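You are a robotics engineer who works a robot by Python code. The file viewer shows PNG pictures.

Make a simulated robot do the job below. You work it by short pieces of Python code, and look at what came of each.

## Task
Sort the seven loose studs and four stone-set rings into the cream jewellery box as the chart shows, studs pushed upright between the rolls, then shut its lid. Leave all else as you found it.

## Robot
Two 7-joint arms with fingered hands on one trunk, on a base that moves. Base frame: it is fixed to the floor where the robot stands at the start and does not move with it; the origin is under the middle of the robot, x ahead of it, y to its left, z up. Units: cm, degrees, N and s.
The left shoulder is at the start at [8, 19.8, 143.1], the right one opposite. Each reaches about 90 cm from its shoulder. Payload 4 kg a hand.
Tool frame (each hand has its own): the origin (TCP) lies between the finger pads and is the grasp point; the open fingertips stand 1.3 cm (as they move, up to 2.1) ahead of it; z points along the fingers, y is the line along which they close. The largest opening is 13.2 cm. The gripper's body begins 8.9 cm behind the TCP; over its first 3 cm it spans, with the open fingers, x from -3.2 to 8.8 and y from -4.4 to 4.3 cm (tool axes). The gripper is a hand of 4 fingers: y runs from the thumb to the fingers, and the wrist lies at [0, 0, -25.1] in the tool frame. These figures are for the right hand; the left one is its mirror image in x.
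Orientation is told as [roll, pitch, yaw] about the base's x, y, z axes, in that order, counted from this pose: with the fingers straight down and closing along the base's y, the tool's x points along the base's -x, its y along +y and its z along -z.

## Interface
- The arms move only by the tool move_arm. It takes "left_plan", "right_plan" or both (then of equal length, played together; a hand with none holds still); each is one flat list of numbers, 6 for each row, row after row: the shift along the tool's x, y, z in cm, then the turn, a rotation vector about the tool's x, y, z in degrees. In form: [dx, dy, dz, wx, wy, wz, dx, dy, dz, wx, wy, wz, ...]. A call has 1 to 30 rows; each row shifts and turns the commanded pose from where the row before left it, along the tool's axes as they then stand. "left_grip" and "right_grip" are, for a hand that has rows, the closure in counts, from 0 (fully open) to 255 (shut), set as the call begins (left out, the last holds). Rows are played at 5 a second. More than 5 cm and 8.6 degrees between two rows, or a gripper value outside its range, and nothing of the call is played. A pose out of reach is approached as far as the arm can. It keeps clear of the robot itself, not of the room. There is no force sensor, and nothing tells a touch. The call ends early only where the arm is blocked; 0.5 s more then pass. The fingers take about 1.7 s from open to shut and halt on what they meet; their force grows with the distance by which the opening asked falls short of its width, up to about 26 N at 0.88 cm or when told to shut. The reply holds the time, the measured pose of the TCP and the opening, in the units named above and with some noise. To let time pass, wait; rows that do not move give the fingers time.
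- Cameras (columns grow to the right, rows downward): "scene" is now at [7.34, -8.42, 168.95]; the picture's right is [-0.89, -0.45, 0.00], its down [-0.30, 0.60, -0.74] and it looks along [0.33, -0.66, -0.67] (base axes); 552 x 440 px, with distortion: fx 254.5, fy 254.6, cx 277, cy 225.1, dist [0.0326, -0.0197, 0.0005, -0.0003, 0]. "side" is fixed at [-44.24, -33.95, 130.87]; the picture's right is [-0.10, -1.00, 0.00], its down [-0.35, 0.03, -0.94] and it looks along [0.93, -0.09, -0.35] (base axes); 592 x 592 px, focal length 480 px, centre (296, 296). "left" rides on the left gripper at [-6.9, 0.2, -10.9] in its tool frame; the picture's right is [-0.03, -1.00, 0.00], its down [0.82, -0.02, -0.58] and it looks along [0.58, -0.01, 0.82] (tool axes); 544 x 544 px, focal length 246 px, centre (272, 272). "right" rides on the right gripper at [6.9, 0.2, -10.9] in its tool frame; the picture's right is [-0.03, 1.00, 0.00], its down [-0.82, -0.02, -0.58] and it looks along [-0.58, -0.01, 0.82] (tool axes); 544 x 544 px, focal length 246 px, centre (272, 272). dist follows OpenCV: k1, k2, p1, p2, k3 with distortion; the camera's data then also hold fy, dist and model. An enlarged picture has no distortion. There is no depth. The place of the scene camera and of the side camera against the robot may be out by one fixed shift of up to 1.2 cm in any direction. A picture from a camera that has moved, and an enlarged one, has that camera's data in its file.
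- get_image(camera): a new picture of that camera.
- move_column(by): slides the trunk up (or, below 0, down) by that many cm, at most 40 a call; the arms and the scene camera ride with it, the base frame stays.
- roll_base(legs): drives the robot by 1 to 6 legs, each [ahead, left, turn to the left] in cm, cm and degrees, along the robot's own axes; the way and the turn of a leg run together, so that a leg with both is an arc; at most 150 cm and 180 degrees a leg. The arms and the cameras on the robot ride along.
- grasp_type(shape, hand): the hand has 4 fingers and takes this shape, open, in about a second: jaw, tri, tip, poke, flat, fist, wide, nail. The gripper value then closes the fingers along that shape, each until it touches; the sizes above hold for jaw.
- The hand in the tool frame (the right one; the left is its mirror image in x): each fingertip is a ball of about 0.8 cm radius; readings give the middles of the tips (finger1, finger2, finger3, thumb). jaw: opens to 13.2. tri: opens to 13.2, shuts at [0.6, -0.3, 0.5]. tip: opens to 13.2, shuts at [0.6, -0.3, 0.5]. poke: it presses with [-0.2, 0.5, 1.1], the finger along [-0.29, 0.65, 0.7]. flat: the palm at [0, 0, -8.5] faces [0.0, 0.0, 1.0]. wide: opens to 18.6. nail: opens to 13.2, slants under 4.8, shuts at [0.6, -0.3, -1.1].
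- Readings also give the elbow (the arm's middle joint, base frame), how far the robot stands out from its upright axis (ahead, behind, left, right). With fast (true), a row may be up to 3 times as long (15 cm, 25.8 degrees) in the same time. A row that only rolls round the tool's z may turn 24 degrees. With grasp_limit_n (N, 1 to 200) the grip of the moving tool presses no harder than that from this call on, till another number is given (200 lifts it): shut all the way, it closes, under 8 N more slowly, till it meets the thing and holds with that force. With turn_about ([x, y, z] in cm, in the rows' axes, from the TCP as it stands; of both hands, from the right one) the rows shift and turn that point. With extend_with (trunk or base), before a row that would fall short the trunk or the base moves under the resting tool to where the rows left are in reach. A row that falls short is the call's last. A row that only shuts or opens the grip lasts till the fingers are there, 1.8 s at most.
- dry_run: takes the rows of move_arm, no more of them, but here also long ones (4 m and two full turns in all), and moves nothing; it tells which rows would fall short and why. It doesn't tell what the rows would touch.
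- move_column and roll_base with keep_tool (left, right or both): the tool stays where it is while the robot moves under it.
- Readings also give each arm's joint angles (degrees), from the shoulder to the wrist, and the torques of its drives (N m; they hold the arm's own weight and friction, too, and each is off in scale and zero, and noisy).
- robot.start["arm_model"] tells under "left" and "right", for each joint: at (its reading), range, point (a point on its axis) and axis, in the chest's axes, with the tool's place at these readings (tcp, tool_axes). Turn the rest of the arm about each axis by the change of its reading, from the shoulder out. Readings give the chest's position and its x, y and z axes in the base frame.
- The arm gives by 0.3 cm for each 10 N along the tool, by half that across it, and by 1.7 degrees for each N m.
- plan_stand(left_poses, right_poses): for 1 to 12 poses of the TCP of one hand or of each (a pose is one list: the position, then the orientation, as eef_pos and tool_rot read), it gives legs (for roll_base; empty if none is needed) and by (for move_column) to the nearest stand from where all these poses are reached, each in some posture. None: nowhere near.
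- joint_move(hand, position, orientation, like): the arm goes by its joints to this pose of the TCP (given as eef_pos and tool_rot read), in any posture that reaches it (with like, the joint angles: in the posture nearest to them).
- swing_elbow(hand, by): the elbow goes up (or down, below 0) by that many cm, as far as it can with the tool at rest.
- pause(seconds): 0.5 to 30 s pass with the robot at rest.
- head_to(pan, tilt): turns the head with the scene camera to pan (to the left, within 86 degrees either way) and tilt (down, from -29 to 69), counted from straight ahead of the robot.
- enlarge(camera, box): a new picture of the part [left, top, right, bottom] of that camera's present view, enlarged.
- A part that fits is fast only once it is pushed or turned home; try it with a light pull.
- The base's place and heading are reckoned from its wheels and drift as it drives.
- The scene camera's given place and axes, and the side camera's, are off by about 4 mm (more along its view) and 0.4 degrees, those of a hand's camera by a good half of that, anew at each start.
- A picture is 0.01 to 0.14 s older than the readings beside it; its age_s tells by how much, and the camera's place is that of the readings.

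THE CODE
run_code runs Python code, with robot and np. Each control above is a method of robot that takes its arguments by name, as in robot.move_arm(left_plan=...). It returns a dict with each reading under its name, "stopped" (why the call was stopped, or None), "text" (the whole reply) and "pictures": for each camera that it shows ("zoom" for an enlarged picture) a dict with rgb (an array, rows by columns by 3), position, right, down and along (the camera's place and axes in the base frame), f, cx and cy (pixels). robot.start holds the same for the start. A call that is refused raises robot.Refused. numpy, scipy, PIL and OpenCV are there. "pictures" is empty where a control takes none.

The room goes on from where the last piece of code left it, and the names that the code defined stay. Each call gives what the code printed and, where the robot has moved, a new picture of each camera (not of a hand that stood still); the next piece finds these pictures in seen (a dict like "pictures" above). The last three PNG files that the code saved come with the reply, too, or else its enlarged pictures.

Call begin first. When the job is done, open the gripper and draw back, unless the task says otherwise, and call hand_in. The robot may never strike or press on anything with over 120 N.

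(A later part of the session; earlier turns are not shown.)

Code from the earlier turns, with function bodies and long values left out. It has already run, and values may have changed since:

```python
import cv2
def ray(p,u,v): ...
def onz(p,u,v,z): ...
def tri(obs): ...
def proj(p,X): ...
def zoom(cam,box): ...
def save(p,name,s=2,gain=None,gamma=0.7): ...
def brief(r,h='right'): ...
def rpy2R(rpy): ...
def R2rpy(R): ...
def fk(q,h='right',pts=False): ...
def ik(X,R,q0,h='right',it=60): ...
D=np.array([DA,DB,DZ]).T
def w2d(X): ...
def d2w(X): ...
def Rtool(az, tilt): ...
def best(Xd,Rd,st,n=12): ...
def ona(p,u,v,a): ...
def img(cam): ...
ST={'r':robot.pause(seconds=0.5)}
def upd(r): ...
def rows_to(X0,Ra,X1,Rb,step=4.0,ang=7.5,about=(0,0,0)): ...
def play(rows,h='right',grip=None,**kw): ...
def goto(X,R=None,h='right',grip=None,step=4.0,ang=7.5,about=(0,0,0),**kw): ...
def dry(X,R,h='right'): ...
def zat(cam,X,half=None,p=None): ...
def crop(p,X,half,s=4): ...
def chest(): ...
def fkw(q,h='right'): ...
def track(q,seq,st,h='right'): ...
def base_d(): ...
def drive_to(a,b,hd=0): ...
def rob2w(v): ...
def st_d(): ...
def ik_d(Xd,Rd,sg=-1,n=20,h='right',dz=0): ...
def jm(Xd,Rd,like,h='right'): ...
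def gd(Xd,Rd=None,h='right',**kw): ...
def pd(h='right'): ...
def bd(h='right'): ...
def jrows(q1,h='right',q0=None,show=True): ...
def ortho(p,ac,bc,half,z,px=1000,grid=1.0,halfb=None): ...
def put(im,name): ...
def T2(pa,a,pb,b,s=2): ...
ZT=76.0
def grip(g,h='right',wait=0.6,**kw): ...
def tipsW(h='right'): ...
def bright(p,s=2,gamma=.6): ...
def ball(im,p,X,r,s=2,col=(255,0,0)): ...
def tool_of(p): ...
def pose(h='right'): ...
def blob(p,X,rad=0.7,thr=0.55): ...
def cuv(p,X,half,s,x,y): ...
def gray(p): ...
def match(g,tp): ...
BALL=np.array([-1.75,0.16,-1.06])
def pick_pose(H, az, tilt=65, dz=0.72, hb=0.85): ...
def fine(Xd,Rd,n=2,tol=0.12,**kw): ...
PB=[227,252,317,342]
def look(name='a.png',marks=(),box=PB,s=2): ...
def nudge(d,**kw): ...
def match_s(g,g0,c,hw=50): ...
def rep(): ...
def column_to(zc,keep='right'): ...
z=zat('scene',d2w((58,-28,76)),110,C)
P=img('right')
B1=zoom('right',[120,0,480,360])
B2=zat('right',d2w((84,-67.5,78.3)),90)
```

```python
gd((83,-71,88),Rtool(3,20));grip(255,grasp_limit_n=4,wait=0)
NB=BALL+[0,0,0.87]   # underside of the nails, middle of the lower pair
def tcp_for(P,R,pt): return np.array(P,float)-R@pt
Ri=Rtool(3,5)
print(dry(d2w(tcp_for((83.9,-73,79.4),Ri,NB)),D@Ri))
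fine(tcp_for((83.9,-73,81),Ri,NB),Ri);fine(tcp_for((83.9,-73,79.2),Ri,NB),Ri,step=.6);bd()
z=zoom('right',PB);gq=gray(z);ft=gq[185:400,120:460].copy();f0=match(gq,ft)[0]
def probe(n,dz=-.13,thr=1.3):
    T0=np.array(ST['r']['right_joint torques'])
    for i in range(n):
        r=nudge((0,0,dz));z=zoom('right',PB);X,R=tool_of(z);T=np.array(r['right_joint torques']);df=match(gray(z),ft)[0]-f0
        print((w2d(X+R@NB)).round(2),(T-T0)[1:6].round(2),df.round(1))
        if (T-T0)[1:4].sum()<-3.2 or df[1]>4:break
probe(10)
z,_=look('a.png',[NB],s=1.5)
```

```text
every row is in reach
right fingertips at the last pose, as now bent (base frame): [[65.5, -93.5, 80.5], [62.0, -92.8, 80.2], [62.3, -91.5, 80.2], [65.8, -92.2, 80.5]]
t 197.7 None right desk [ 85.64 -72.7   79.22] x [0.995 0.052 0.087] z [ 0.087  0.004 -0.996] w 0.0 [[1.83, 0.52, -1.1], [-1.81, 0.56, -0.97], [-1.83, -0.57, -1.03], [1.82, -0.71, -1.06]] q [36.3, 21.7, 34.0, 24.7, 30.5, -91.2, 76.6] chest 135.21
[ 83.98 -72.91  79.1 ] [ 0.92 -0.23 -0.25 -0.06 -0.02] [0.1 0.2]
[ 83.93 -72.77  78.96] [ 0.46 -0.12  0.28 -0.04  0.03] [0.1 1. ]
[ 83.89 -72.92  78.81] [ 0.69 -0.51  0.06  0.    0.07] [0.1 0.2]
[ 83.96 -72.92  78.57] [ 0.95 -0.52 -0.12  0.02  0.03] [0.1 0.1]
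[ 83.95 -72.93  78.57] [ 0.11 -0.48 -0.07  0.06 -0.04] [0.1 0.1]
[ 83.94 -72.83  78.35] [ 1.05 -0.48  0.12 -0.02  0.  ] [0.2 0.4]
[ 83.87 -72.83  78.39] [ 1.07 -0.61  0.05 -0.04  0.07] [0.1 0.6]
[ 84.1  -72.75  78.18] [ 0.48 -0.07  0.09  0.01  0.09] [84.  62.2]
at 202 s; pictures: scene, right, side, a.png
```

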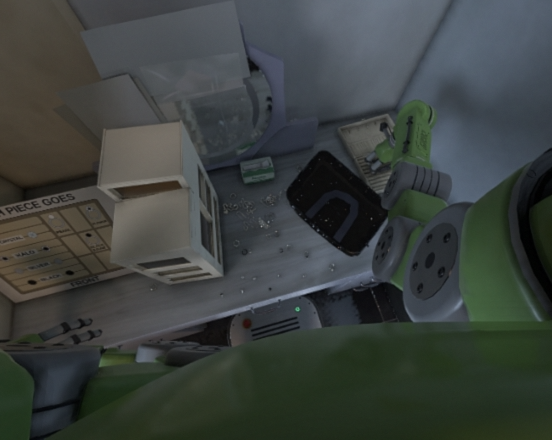

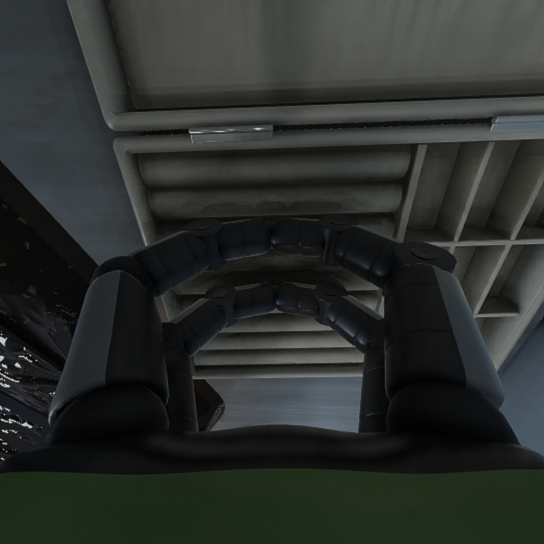

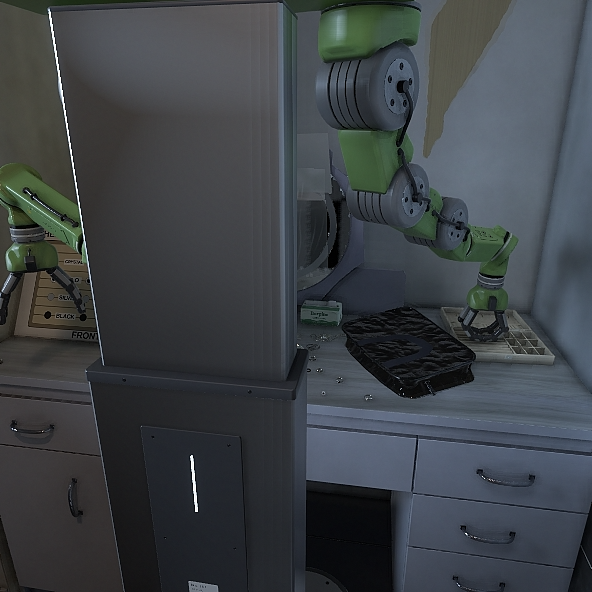

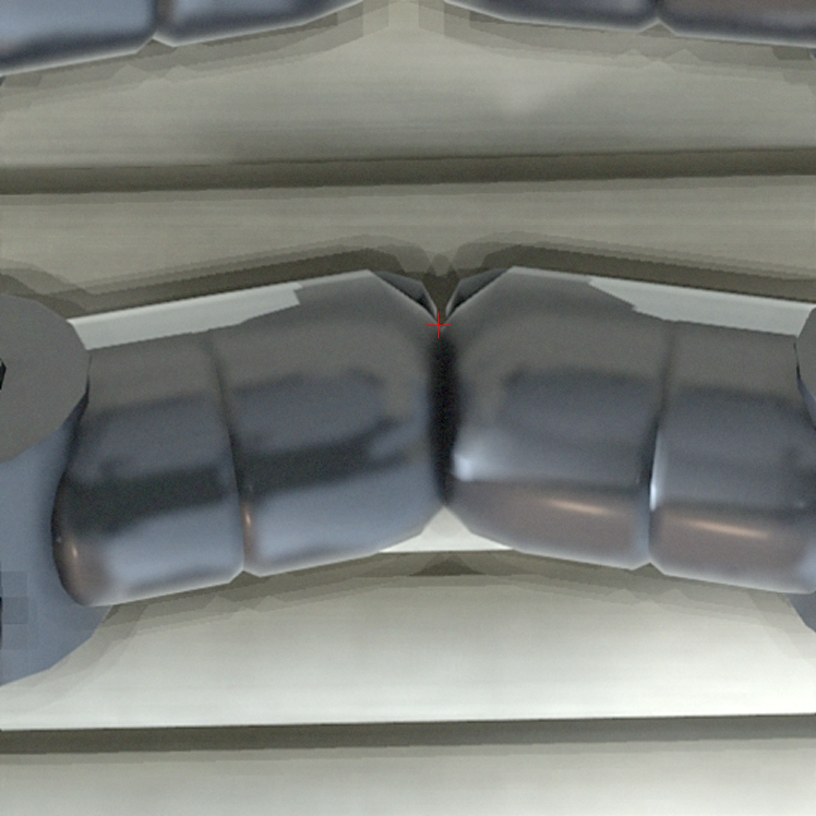

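```python
def probe(n,dz=-.13,thr=-2.6,pt=None,v=True):
    pt=NB if pt is None else pt
    Ts=[np.array(ST['r']['right_joint torques'])]
    for i in range(n):
        r=nudge((0,0,dz));X,R=pd();T=np.array(r['right_joint torques']);d=T-np.median(Ts[:3],axis=0);Ts.append(T)
        if v: print((X+R@pt).round(2),d[1:6].round(2),r['right_fingertips'][1:3])
        if d[1:4].sum()<thr:return True
    return False
probe(8)
z,_=look('a.png',[NB],s=1.5)
```

```text
[ 84.09 -72.81  77.96] [ 0.51 -0.68 -0.19 -0.09 -0.09] [[-1.81, 0.56, -0.97], [-1.83, -0.57, -1.03]]
[ 84.13 -72.79  77.93] [-1.22 -2.1  -0.98  0.06 -0.02] [[-1.81, 0.56, -0.97], [-1.83, -0.57, -1.03]]
at 203 s; pictures: scene, side, a.png
```

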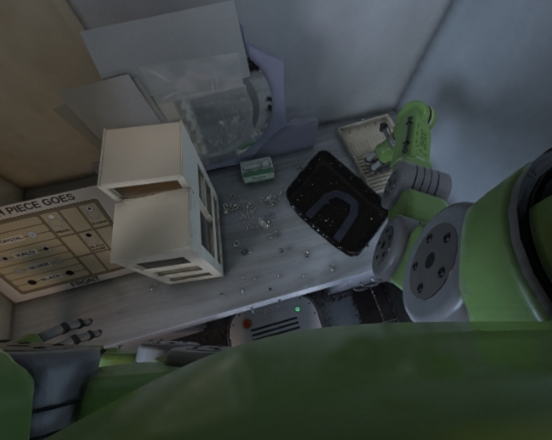

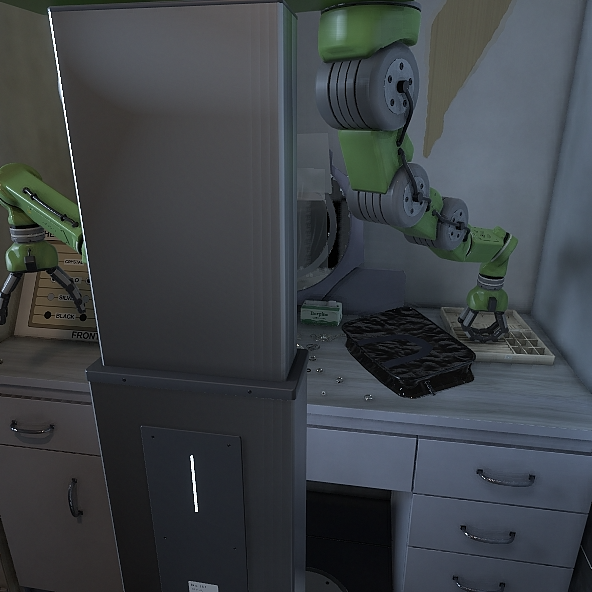

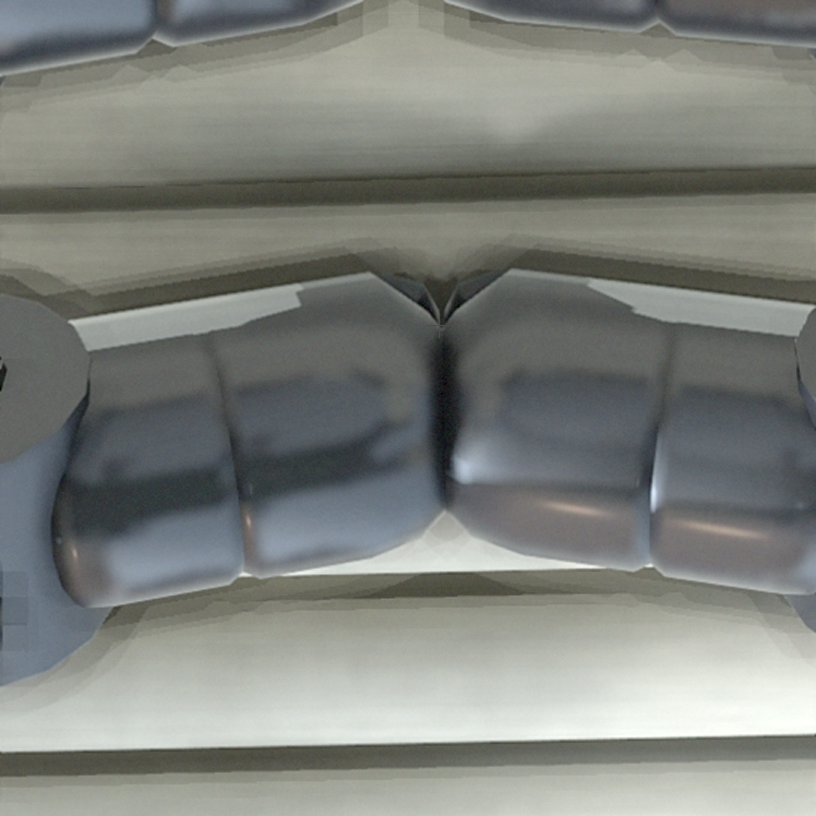

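```python
nudge((0,0,2.5));fine(tcp_for((76.8,-73,80.5),Ri,NB),Ri);fine(tcp_for((76.8,-73,79.2),Ri,NB),Ri,step=.6)
nudge((0,0,-.13));probe(8)
nudge((0,0,3));gd((82,-68,92),Rtool(0,25));bd()
```

```text
[ 76.73 -72.88  78.96] [ 0.02  0.15  0.06 -0.01 -0.03] [[-1.81, 0.56, -0.97], [-1.83, -0.57, -1.03]]
[ 76.73 -72.97  78.77] [ 0.3   0.11 -0.03  0.02  0.01] [[-1.81, 0.56, -0.97], [-1.83, -0.57, -1.03]]
[ 76.68 -72.98  78.66] [-0.08 -0.25 -0.09  0.   -0.01] [[-1.81, 0.56, -0.97], [-1.83, -0.57, -1.03]]
[ 76.72 -72.88  78.6 ] [-0.24 -0.13  0.1   0.03  0.01] [[-1.81, 0.56, -0.97], [-1.83, -0.57, -1.03]]
[ 76.6  -72.87  78.6 ] [-0.02 -0.75 -0.35 -0.02  0.06] [[-1.81, 0.56, -0.97], [-1.83, -0.57, -1.03]]
[ 76.65 -72.95  78.57] [-0.61 -1.78 -0.69 -0.24 -0.04] [[-1.81, 0.56, -0.97], [-1.83, -0.57, -1.03]]
t 212.3 None right desk [ 81.97 -67.46  92.2 ] x [0.908 0.007 0.419] z [ 0.419  0.    -0.908] w 0.0 [[1.83, 0.52, -1.1], [-1.81, 0.56, -0.97], [-1.83, -0.57, -1.03], [1.82, -0.71, -1.06]] q [40.7, -22.9, 71.6, 54.4, 47.6, -101.2, 80.9] chest 135.39
at 212 s; pictures: scene, right, side
```

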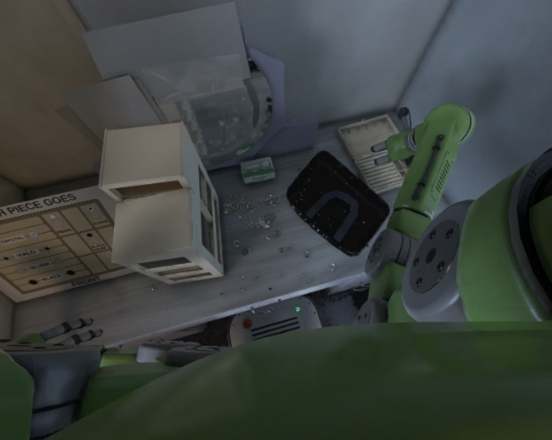

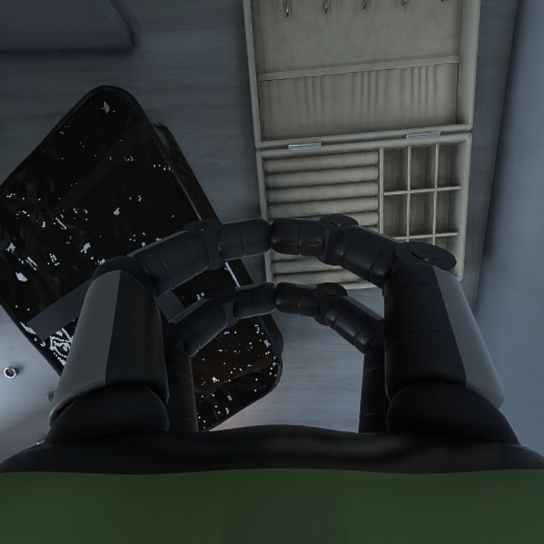

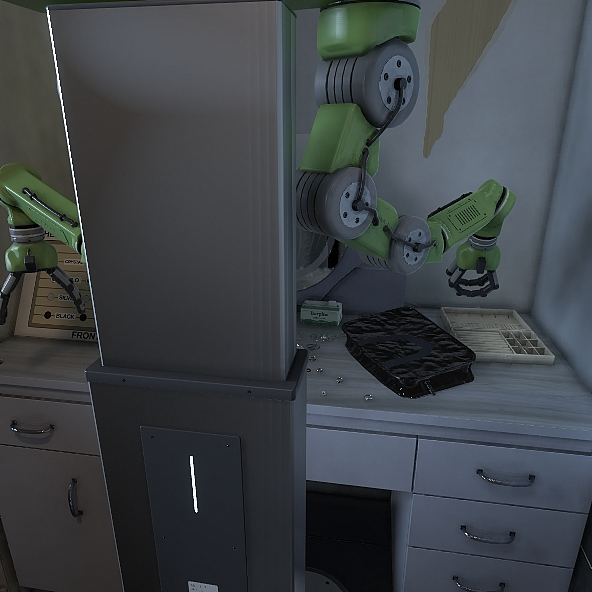

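```python
def to_pick(b=-6,a=-6):
    gd((91,-46,90),Rtool(0,35));drive_to(24,-15);drive_to(a,b)
def opening(g=222):
    upd(robot.move_arm(right_plan=[0]*6,right_grip=int(g),grasp_limit_n=200));upd(robot.pause(seconds=.6))
to_pick();opening(222)
gd((52,-33,87),Rtool(0,48));column_to(123)
gd((53.5,-35.3,82),Rtool(0,65));bd()
zA=zat('right',d2w((57,-35.5,76.4)));save(zA,'a.png',1.5)
zB=zat('right',d2w((54,-24.6,76.2)));save(zB,'b.png',1.5)
```

```text
base [ 23.86 -15.7 ] 0.7 None
base [-6.13 -5.95] -0.5 None
t 228.1 None right desk [ 53.44 -35.29  82.  ] x [ 0.423 -0.001  0.906] z [ 0.906 -0.003 -0.423] w 1.59 [[1.82, 1.55, -1.15], [-1.83, 1.69, -0.94], [-1.83, -1.57, -1.0], [1.81, -1.59, -1.17]] q [18.2, -31.2, 49.2, 76.2, 41.1, -39.9, 66.1] chest 123.28
at 228 s; pictures: scene, right, left, side, a.png, b.png
```

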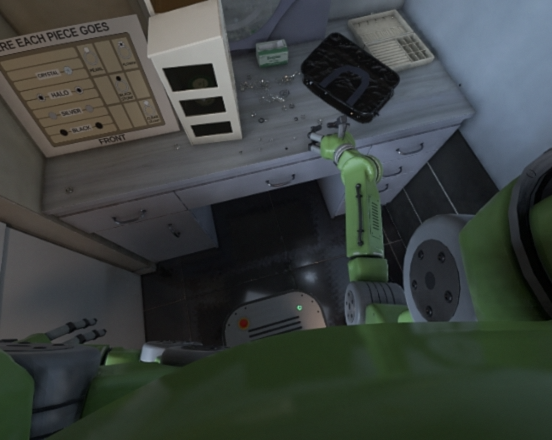

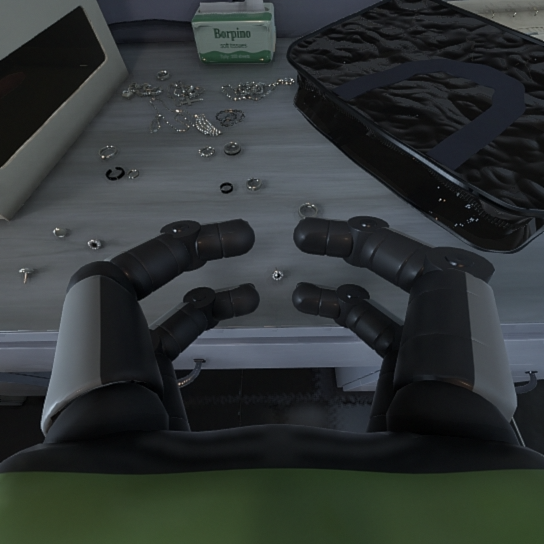

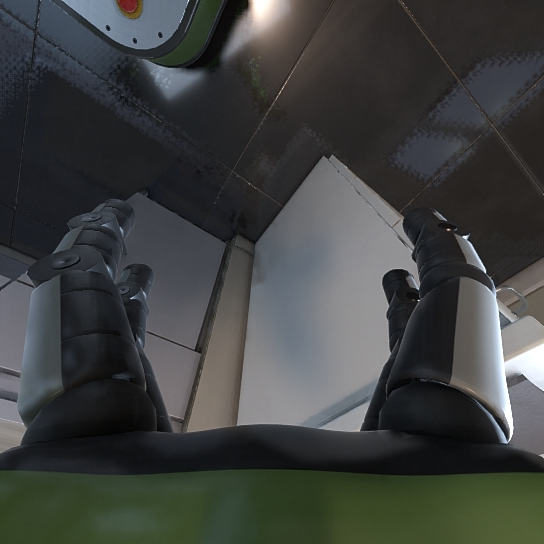

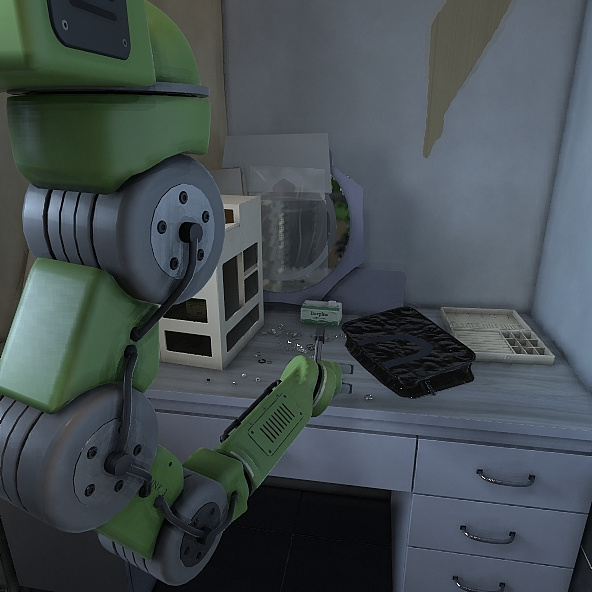

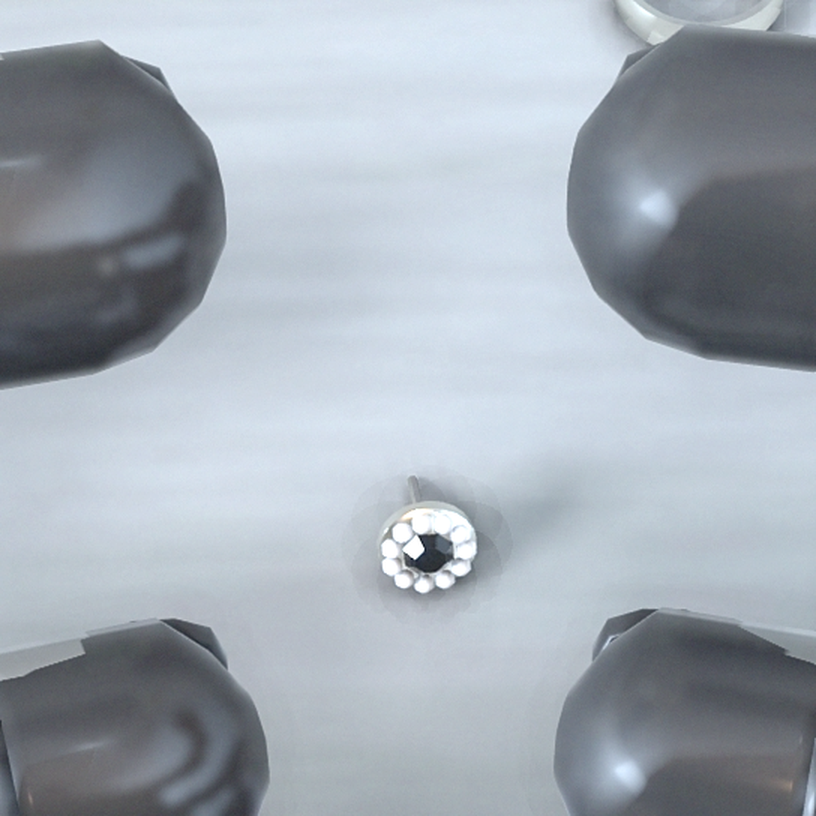

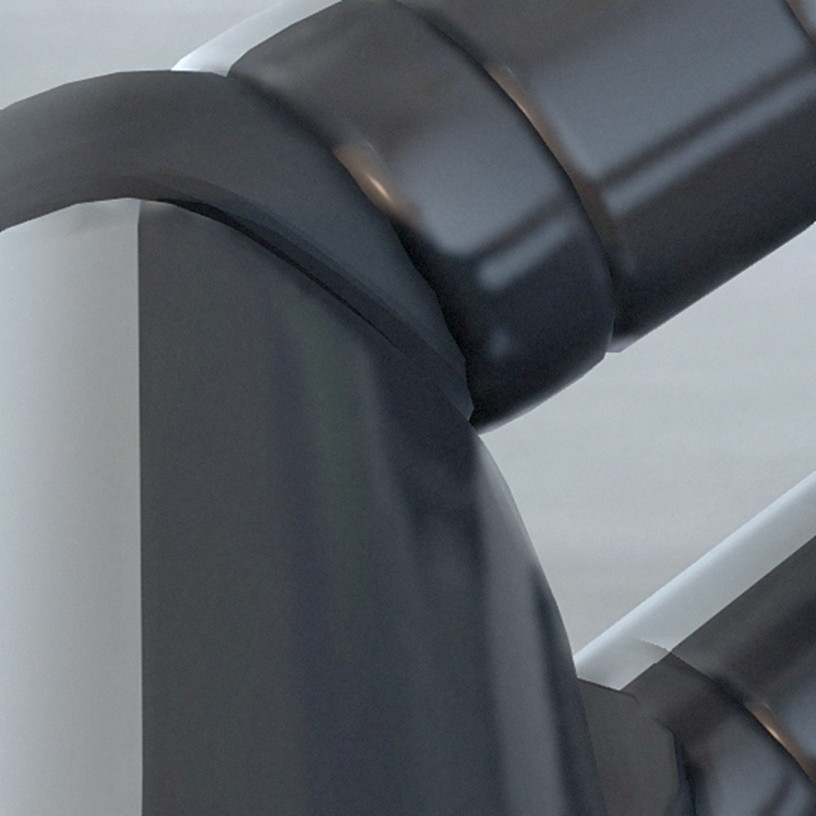

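```python
def stud_from(z,head,tip,s):
    H=w2d(onz(z,head[0]/s,head[1]/s,ZT+.40));T=w2d(onz(z,tip[0]/s,tip[1]/s,ZT+.05));d=T-H
    az=np.degrees(np.arctan2(d[1],d[0]));print('head',H.round(2),'az',round(az,1),'len',np.linalg.norm(d).round(2));return H,az
H,az=stud_from(zA,(428,543),(414,478),1.5)
Xp,Rp_,TG=pick_pose(H,az,63);print(Xp,TG)
fine(Xp+[0,0,2],Rp_);print(fine(Xp+[0,0,.5],Rp_,step=.7));bd();print(ST['r']['right_joint torques'])
z,_=look(marks=[TG,BALL])
```

```text
head [ 55.66 -35.64  76.4 ] az 6.9 len 0.93
[ 56.79121922 -35.34506782  77.92803149] [-1.88818848  0.16       -0.34      ]
[ 56.88155673 -35.20806769  78.3375355 ]
t 230.7 None right desk [ 56.88 -35.21  78.34] x [0.449 0.053 0.892] z [ 0.885  0.111 -0.452] w 1.6 [[1.82, 1.55, -1.15], [-1.83, 1.69, -0.94], [-1.83, -1.57, -1.0], [1.81, -1.59, -1.17]] q [20.5, -18.4, 42.1, 66.4, 54.6, -44.3, 51.8] chest 123.28
[-0.2, 7.45, 13.6, 4.91, 0.75, 0.79, -0.14]
at 231 s; pictures: scene, right, side, a.png
```

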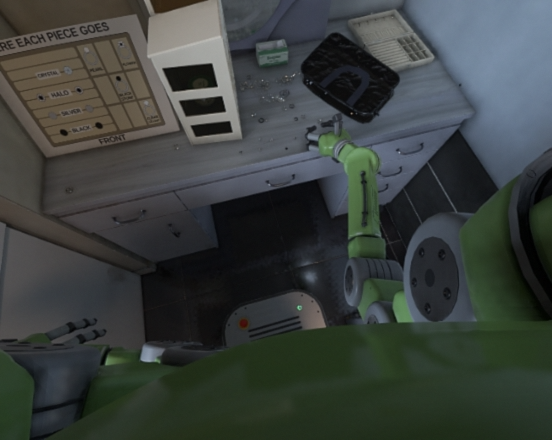

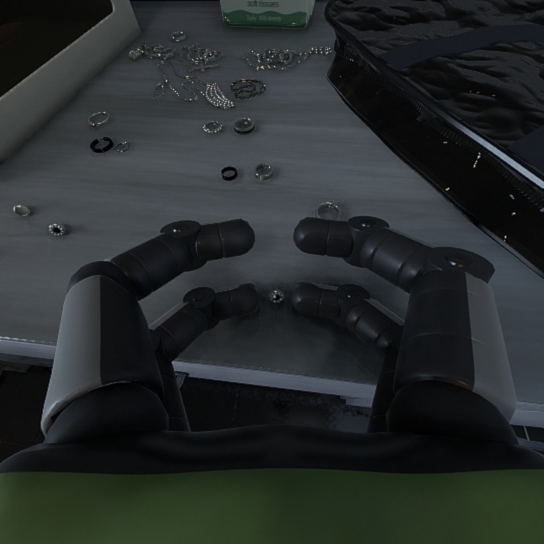

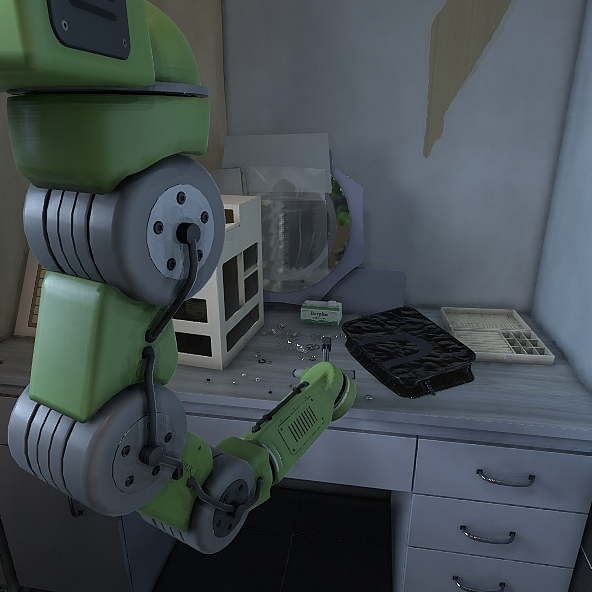

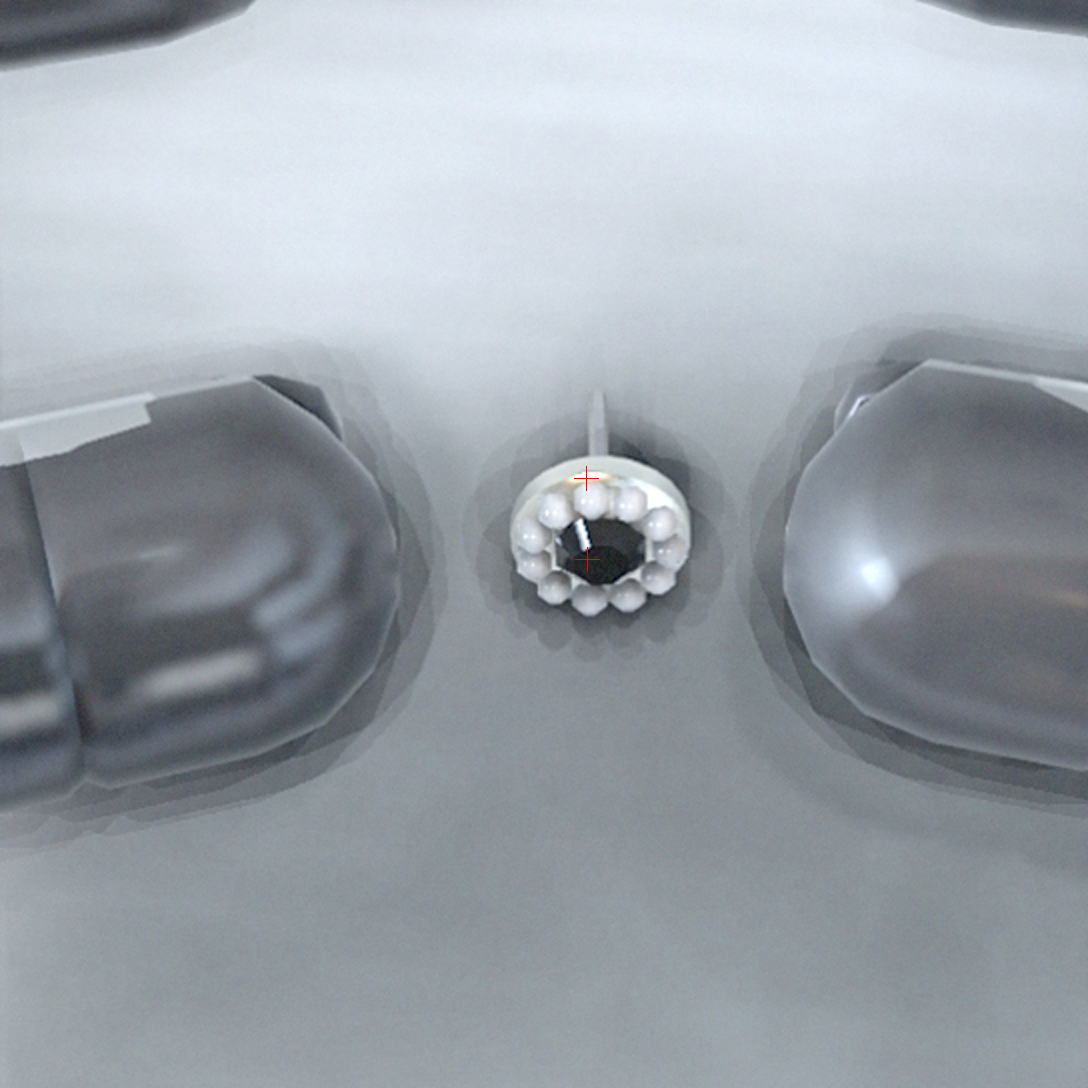

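```python
def edge(p):
    g=np.log(gray(p)+8);return g-cv2.GaussianBlur(g,(0,0),12)
class Trk:
    def __init__(s,z,c,hw=46): s.g0=edge(z);s.c=np.array(c)/2;s.hw=hw
    def __call__(s,z):
        uv,sc_,sc=match_s(edge(z),s.g0,s.c,s.hw);return uv*2,sc_,sc
def wrist_sig(): 
    T=ST['r']['right_joint torques'];return np.array(T[1:6])
def land(trk,TG,n=8,dz=-.1):
    # step down, keeping the head on the line that ends at the target; stop at first touch
    T0=wrist_sig()
    for i in range(n):
        nudge((0,0,dz));z=zoom('right',PB);uv,s,sc=trk(z);X,R=tool_of(z);d=wrist_sig()-T0
        print(w2d(X+R@BALL).round(2),uv.round(0),round(s,3),round(sc,2),d.round(2))
        if np.hypot(d[3],d[4])>.22: return True
    return False
def align(trk,TG,tol=5,n=3,fac=1.0):
    for i in range(n+1):
        z=zoom('right',PB);uv,s,sc=trk(z);X,R=tool_of(z);Pt=X+R@TG;t=proj(z,Pt)*2
        e=onz(z,uv[0]/2,uv[1]/2,Pt[2])-Pt
        print(' align',uv.round(0),'target',t.round(0),'ball z',round((X+R@BALL)[2],2),round(sc,2),wrist_sig())
        if np.abs(uv-t).max()<tol*2 or i==n:return z
        nudge(w2d(e)*fac)
trk=Trk(z,(600,530))
nudge((-.08,-.06,0));land(trk,TG)
z=align(trk,TG,n=0);look(marks=[TG],s=1.5);
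```

```text
[ 55.1  -35.66  77.33] [586. 522.] 0.996 0.99 [ 0.71 -0.34 -0.26 -0.09  0.04]
[ 55.07 -35.73  77.13] [573. 500.] 1.004 0.98 [ 0.72 -0.1  -0.05 -0.04  0.14]
[ 55.06 -35.55  77.09] [601. 494.] 1.012 0.99 [ 0.03 -0.49 -0.14 -0.17  0.15]
 align [601. 494.] target [586. 478.] ball z 77.09 0.99 [ 7.16 13.3   4.76  0.52  0.78]
at 233 s; pictures: scene, side, a.png
```

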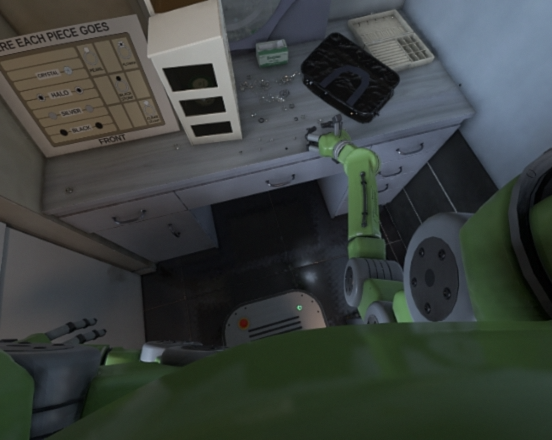

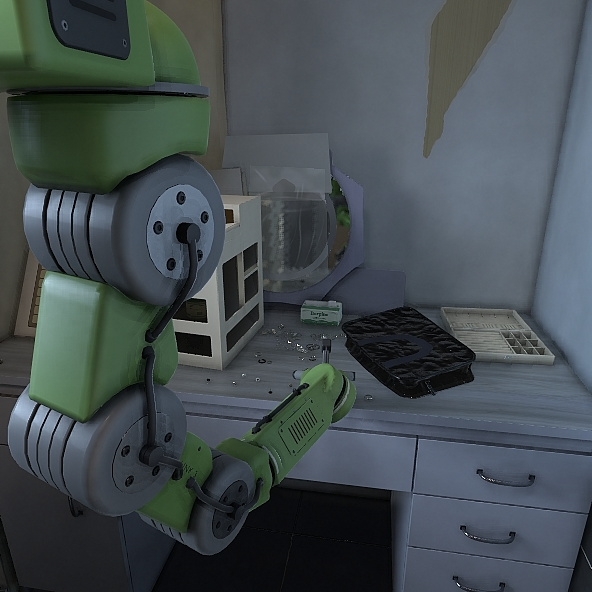

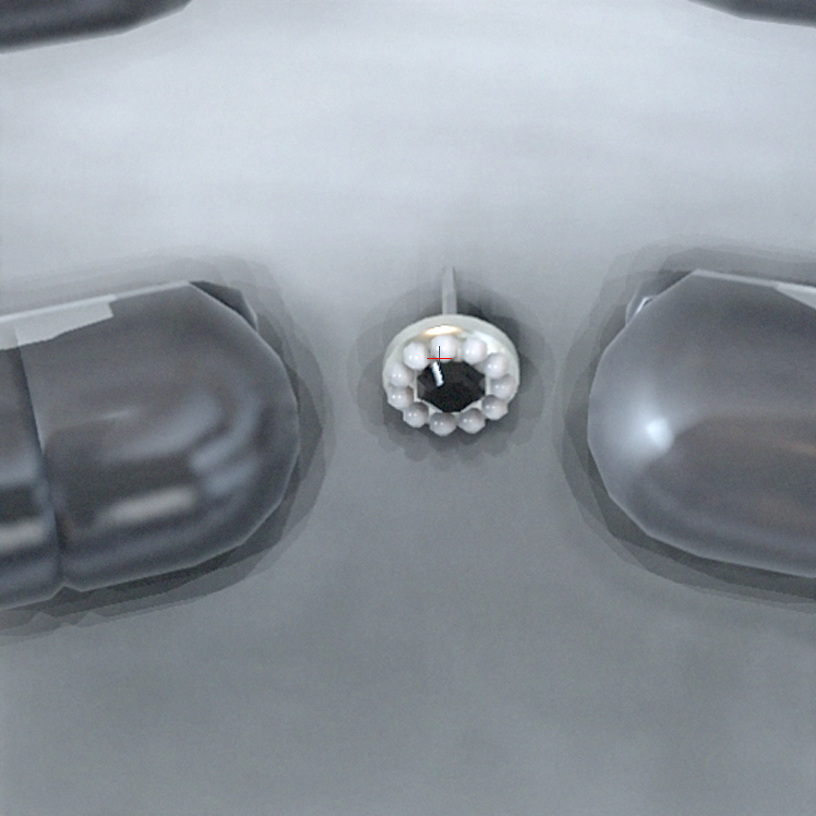

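```python
def land(trk,TG,n=8,dz=-.1,thr=-.33,T0=None):
    Ts=[wrist_sig()] if T0 is None else [T0]
    for i in range(n):
        z=zoom('right',PB);uv,s,sc=trk(z);X,R=tool_of(z);lat=(uv[0]-586)/225
        nudge(w2d(R[:,1]*lat*.7)+[0,0,dz]);z=zoom('right',PB);uv,s,sc=trk(z);X,R=tool_of(z);d=wrist_sig()-np.median(Ts,axis=0);Ts.append(wrist_sig())
        print(w2d(X+R@BALL).round(2),uv.round(0),round(s,3),round(sc,2),d.round(2))
        if d[3]+d[4]<thr: return True
    return False
land(trk,TG)
look(marks=[TG],s=1.5);
```

```text
[ 55.09 -35.68  76.92] [581. 500.] 1.016 0.98 [ 0.75  0.09 -0.15  0.11 -0.08]
[ 55.03 -35.74  76.91] [579. 483.] 1.024 0.97 [-0.29  0.07  0.14 -0.01  0.01]
[ 55.06 -35.74  76.8 ] [568. 470.] 1.024 0.98 [ 0.26 -0.59  0.01  0.   -0.25]
[ 55.07 -35.74  76.78] [568. 470.] 1.024 0.97 [-0.69 -1.77 -0.93 -0.15 -0.39]
at 234 s; pictures: scene, side, a.png
```

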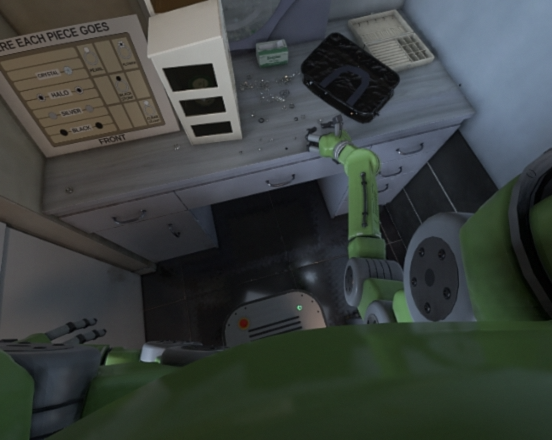

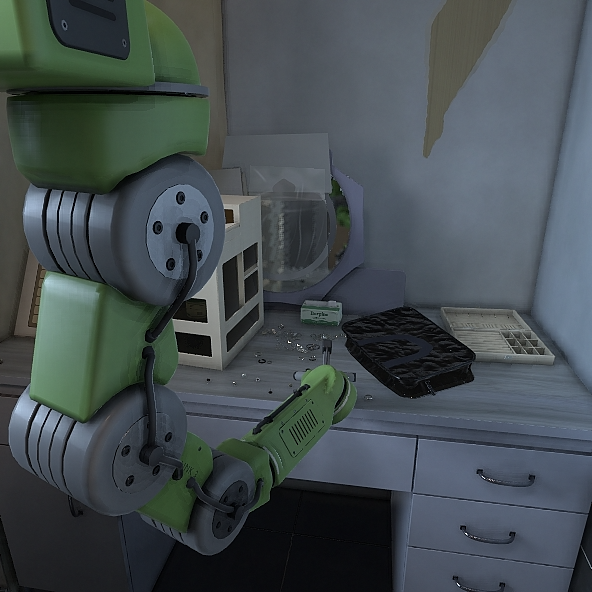

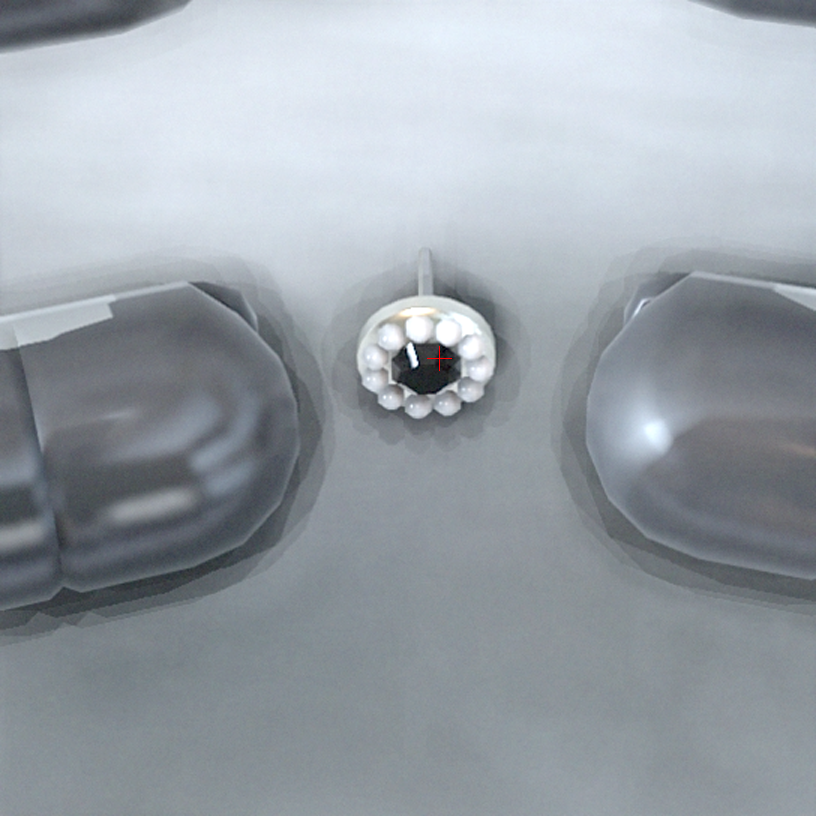

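```python
nudge((.04,.07,.11));z=align(trk,TG,n=0)
SB=[247,267,303,323]
def snap(): 
    z=zoom('right',PB);return bright(z,1)[140:360,150:430]
def tips(): return ST['r']['right_fingertips']
ims=[snap()]
grip(255,grasp_limit_n=4,wait=1.0);ims.append(snap());print(tips())
X,R=pd();gd(X+[0,0,.7],R,step=.3);ims.append(snap());print(tips())
for i in range(5):
    upd(robot.pause(seconds=2));ims.append(snap());print(tips())
def sheet(ims,n=4,name='a.png',s=1.5):
    while len(ims)%n: ims=ims+[np.zeros_like(ims[0])]
    put(cv2.resize(np.vstack([np.hstack(ims[i:i+n]) for i in range(0,len(ims),n)]),None,fx=s,fy=s,interpolation=cv2.INTER_CUBIC),name)
sheet(ims)
```

```text
align [590. 483.] target [586. 478.] ball z 76.81 0.97 [ 7.06 12.24  3.78  0.54  0.39]
[[1.81, 0.52, -1.14], [-1.75, 1.05, -1.14], [-1.67, -0.91, -1.09], [1.81, -0.86, -1.12]]
[[1.81, 0.52, -1.14], [-1.75, 1.05, -1.14], [-1.67, -0.91, -1.09], [1.81, -0.86, -1.12]]
[[1.81, 0.52, -1.14], [-1.75, 1.05, -1.14], [-1.67, -0.91, -1.09], [1.81, -0.86, -1.12]]
[[1.81, 0.52, -1.14], [-1.75, 1.05, -1.14], [-1.67, -0.91, -1.09], [1.81, -0.86, -1.12]]
[[1.81, 0.52, -1.14], [-1.75, 1.05, -1.14], [-1.67, -0.91, -1.09], [1.81, -0.86, -1.12]]
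[[1.81, 0.52, -1.14], [-1.75, 1.05, -1.14], [-1.67, -0.91, -1.09], [1.81, -0.86, -1.12]]
[[1.81, 0.52, -1.14], [-1.75, 1.05, -1.14], [-1.67, -0.91, -1.09], [1.81, -0.86, -1.12]]
at 248 s; pictures: scene, right, side, a.png
```

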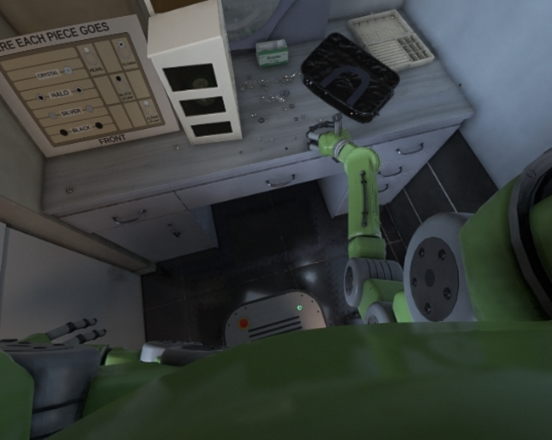

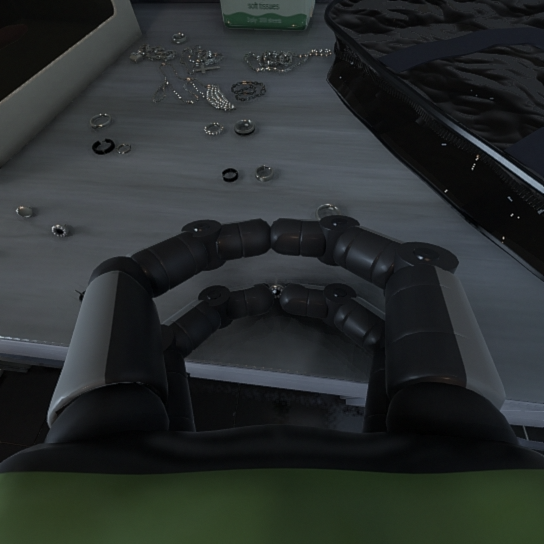

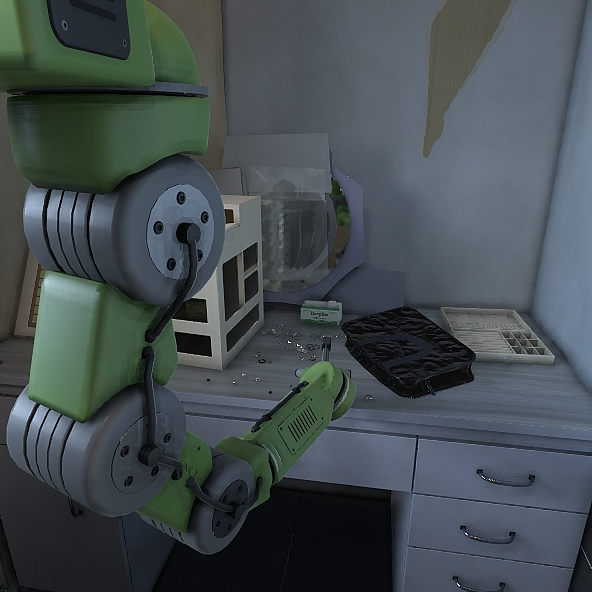

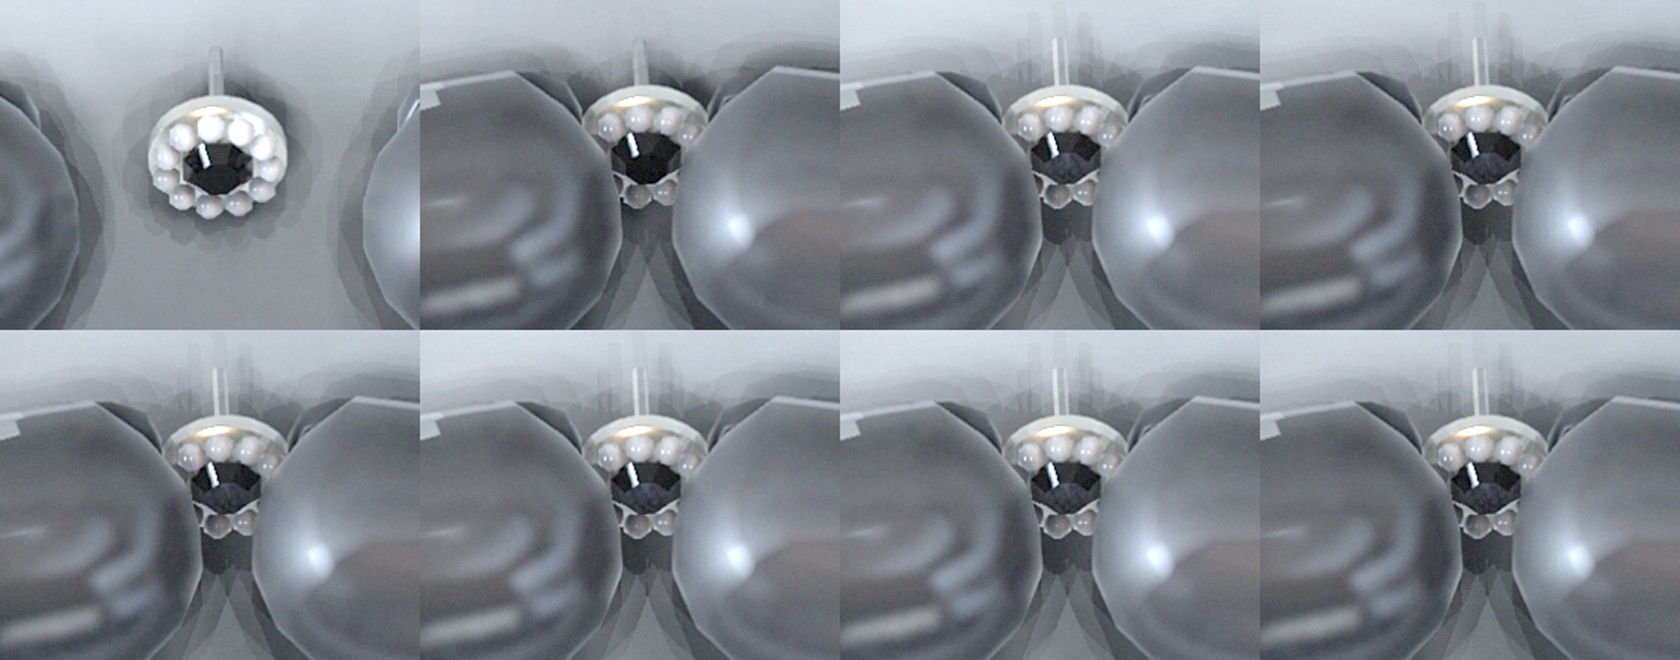

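```python
ims=[snap()]
HP=TG.copy()
X,R=pd();P0=X+R@HP
def hold_at(P,R,**kw): return gd(tcp_for(P,R,HP),R,about=HP,**kw)
hold_at(P0+[1.5,2,1.2],Rtool(3,63),step=1);ims.append(snap())
for t in (45,25,8):
    hold_at(P0+[1.5,2,1.2],Rtool(3,t),ang=5);ims.append(snap());print(tips())
for d in ([1.5,5,1.2],[1.5,0,1.2],[3,4,1.2],[1.5,2,1.2]):
    hold_at(P0+d,Rtool(3,8),step=4);ims.append(snap())
print(tips());bd();sheet(ims,5,s=1.3)
```

```text
[[1.81, 0.52, -1.14], [-1.75, 1.05, -1.14], [-1.8, -0.83, -1.11], [1.81, -0.86, -1.12]]
[[1.81, 0.52, -1.14], [-1.75, 1.05, -1.14], [-1.8, -0.83, -1.11], [1.81, -0.86, -1.12]]
[[1.81, 0.52, -1.14], [-1.75, 1.05, -1.14], [-1.8, -0.83, -1.11], [1.81, -0.86, -1.12]]
[[1.81, 0.52, -1.14], [-1.75, 1.05, -1.14], [-1.8, -0.83, -1.11], [1.81, -0.86, -1.12]]
t 257.1 None right desk [ 59.17 -33.31  78.21] x [0.989 0.059 0.135] z [ 0.135  0.005 -0.991] w 0.04 [[1.81, 0.52, -1.14], [-1.75, 1.05, -1.14], [-1.8, -0.83, -1.11], [1.81, -0.86, -1.12]] q [8.0, 24.1, 48.2, 19.4, 32.6, -100.7, 109.2] chest 122.87
at 257 s; pictures: scene, right, side, a.png
```

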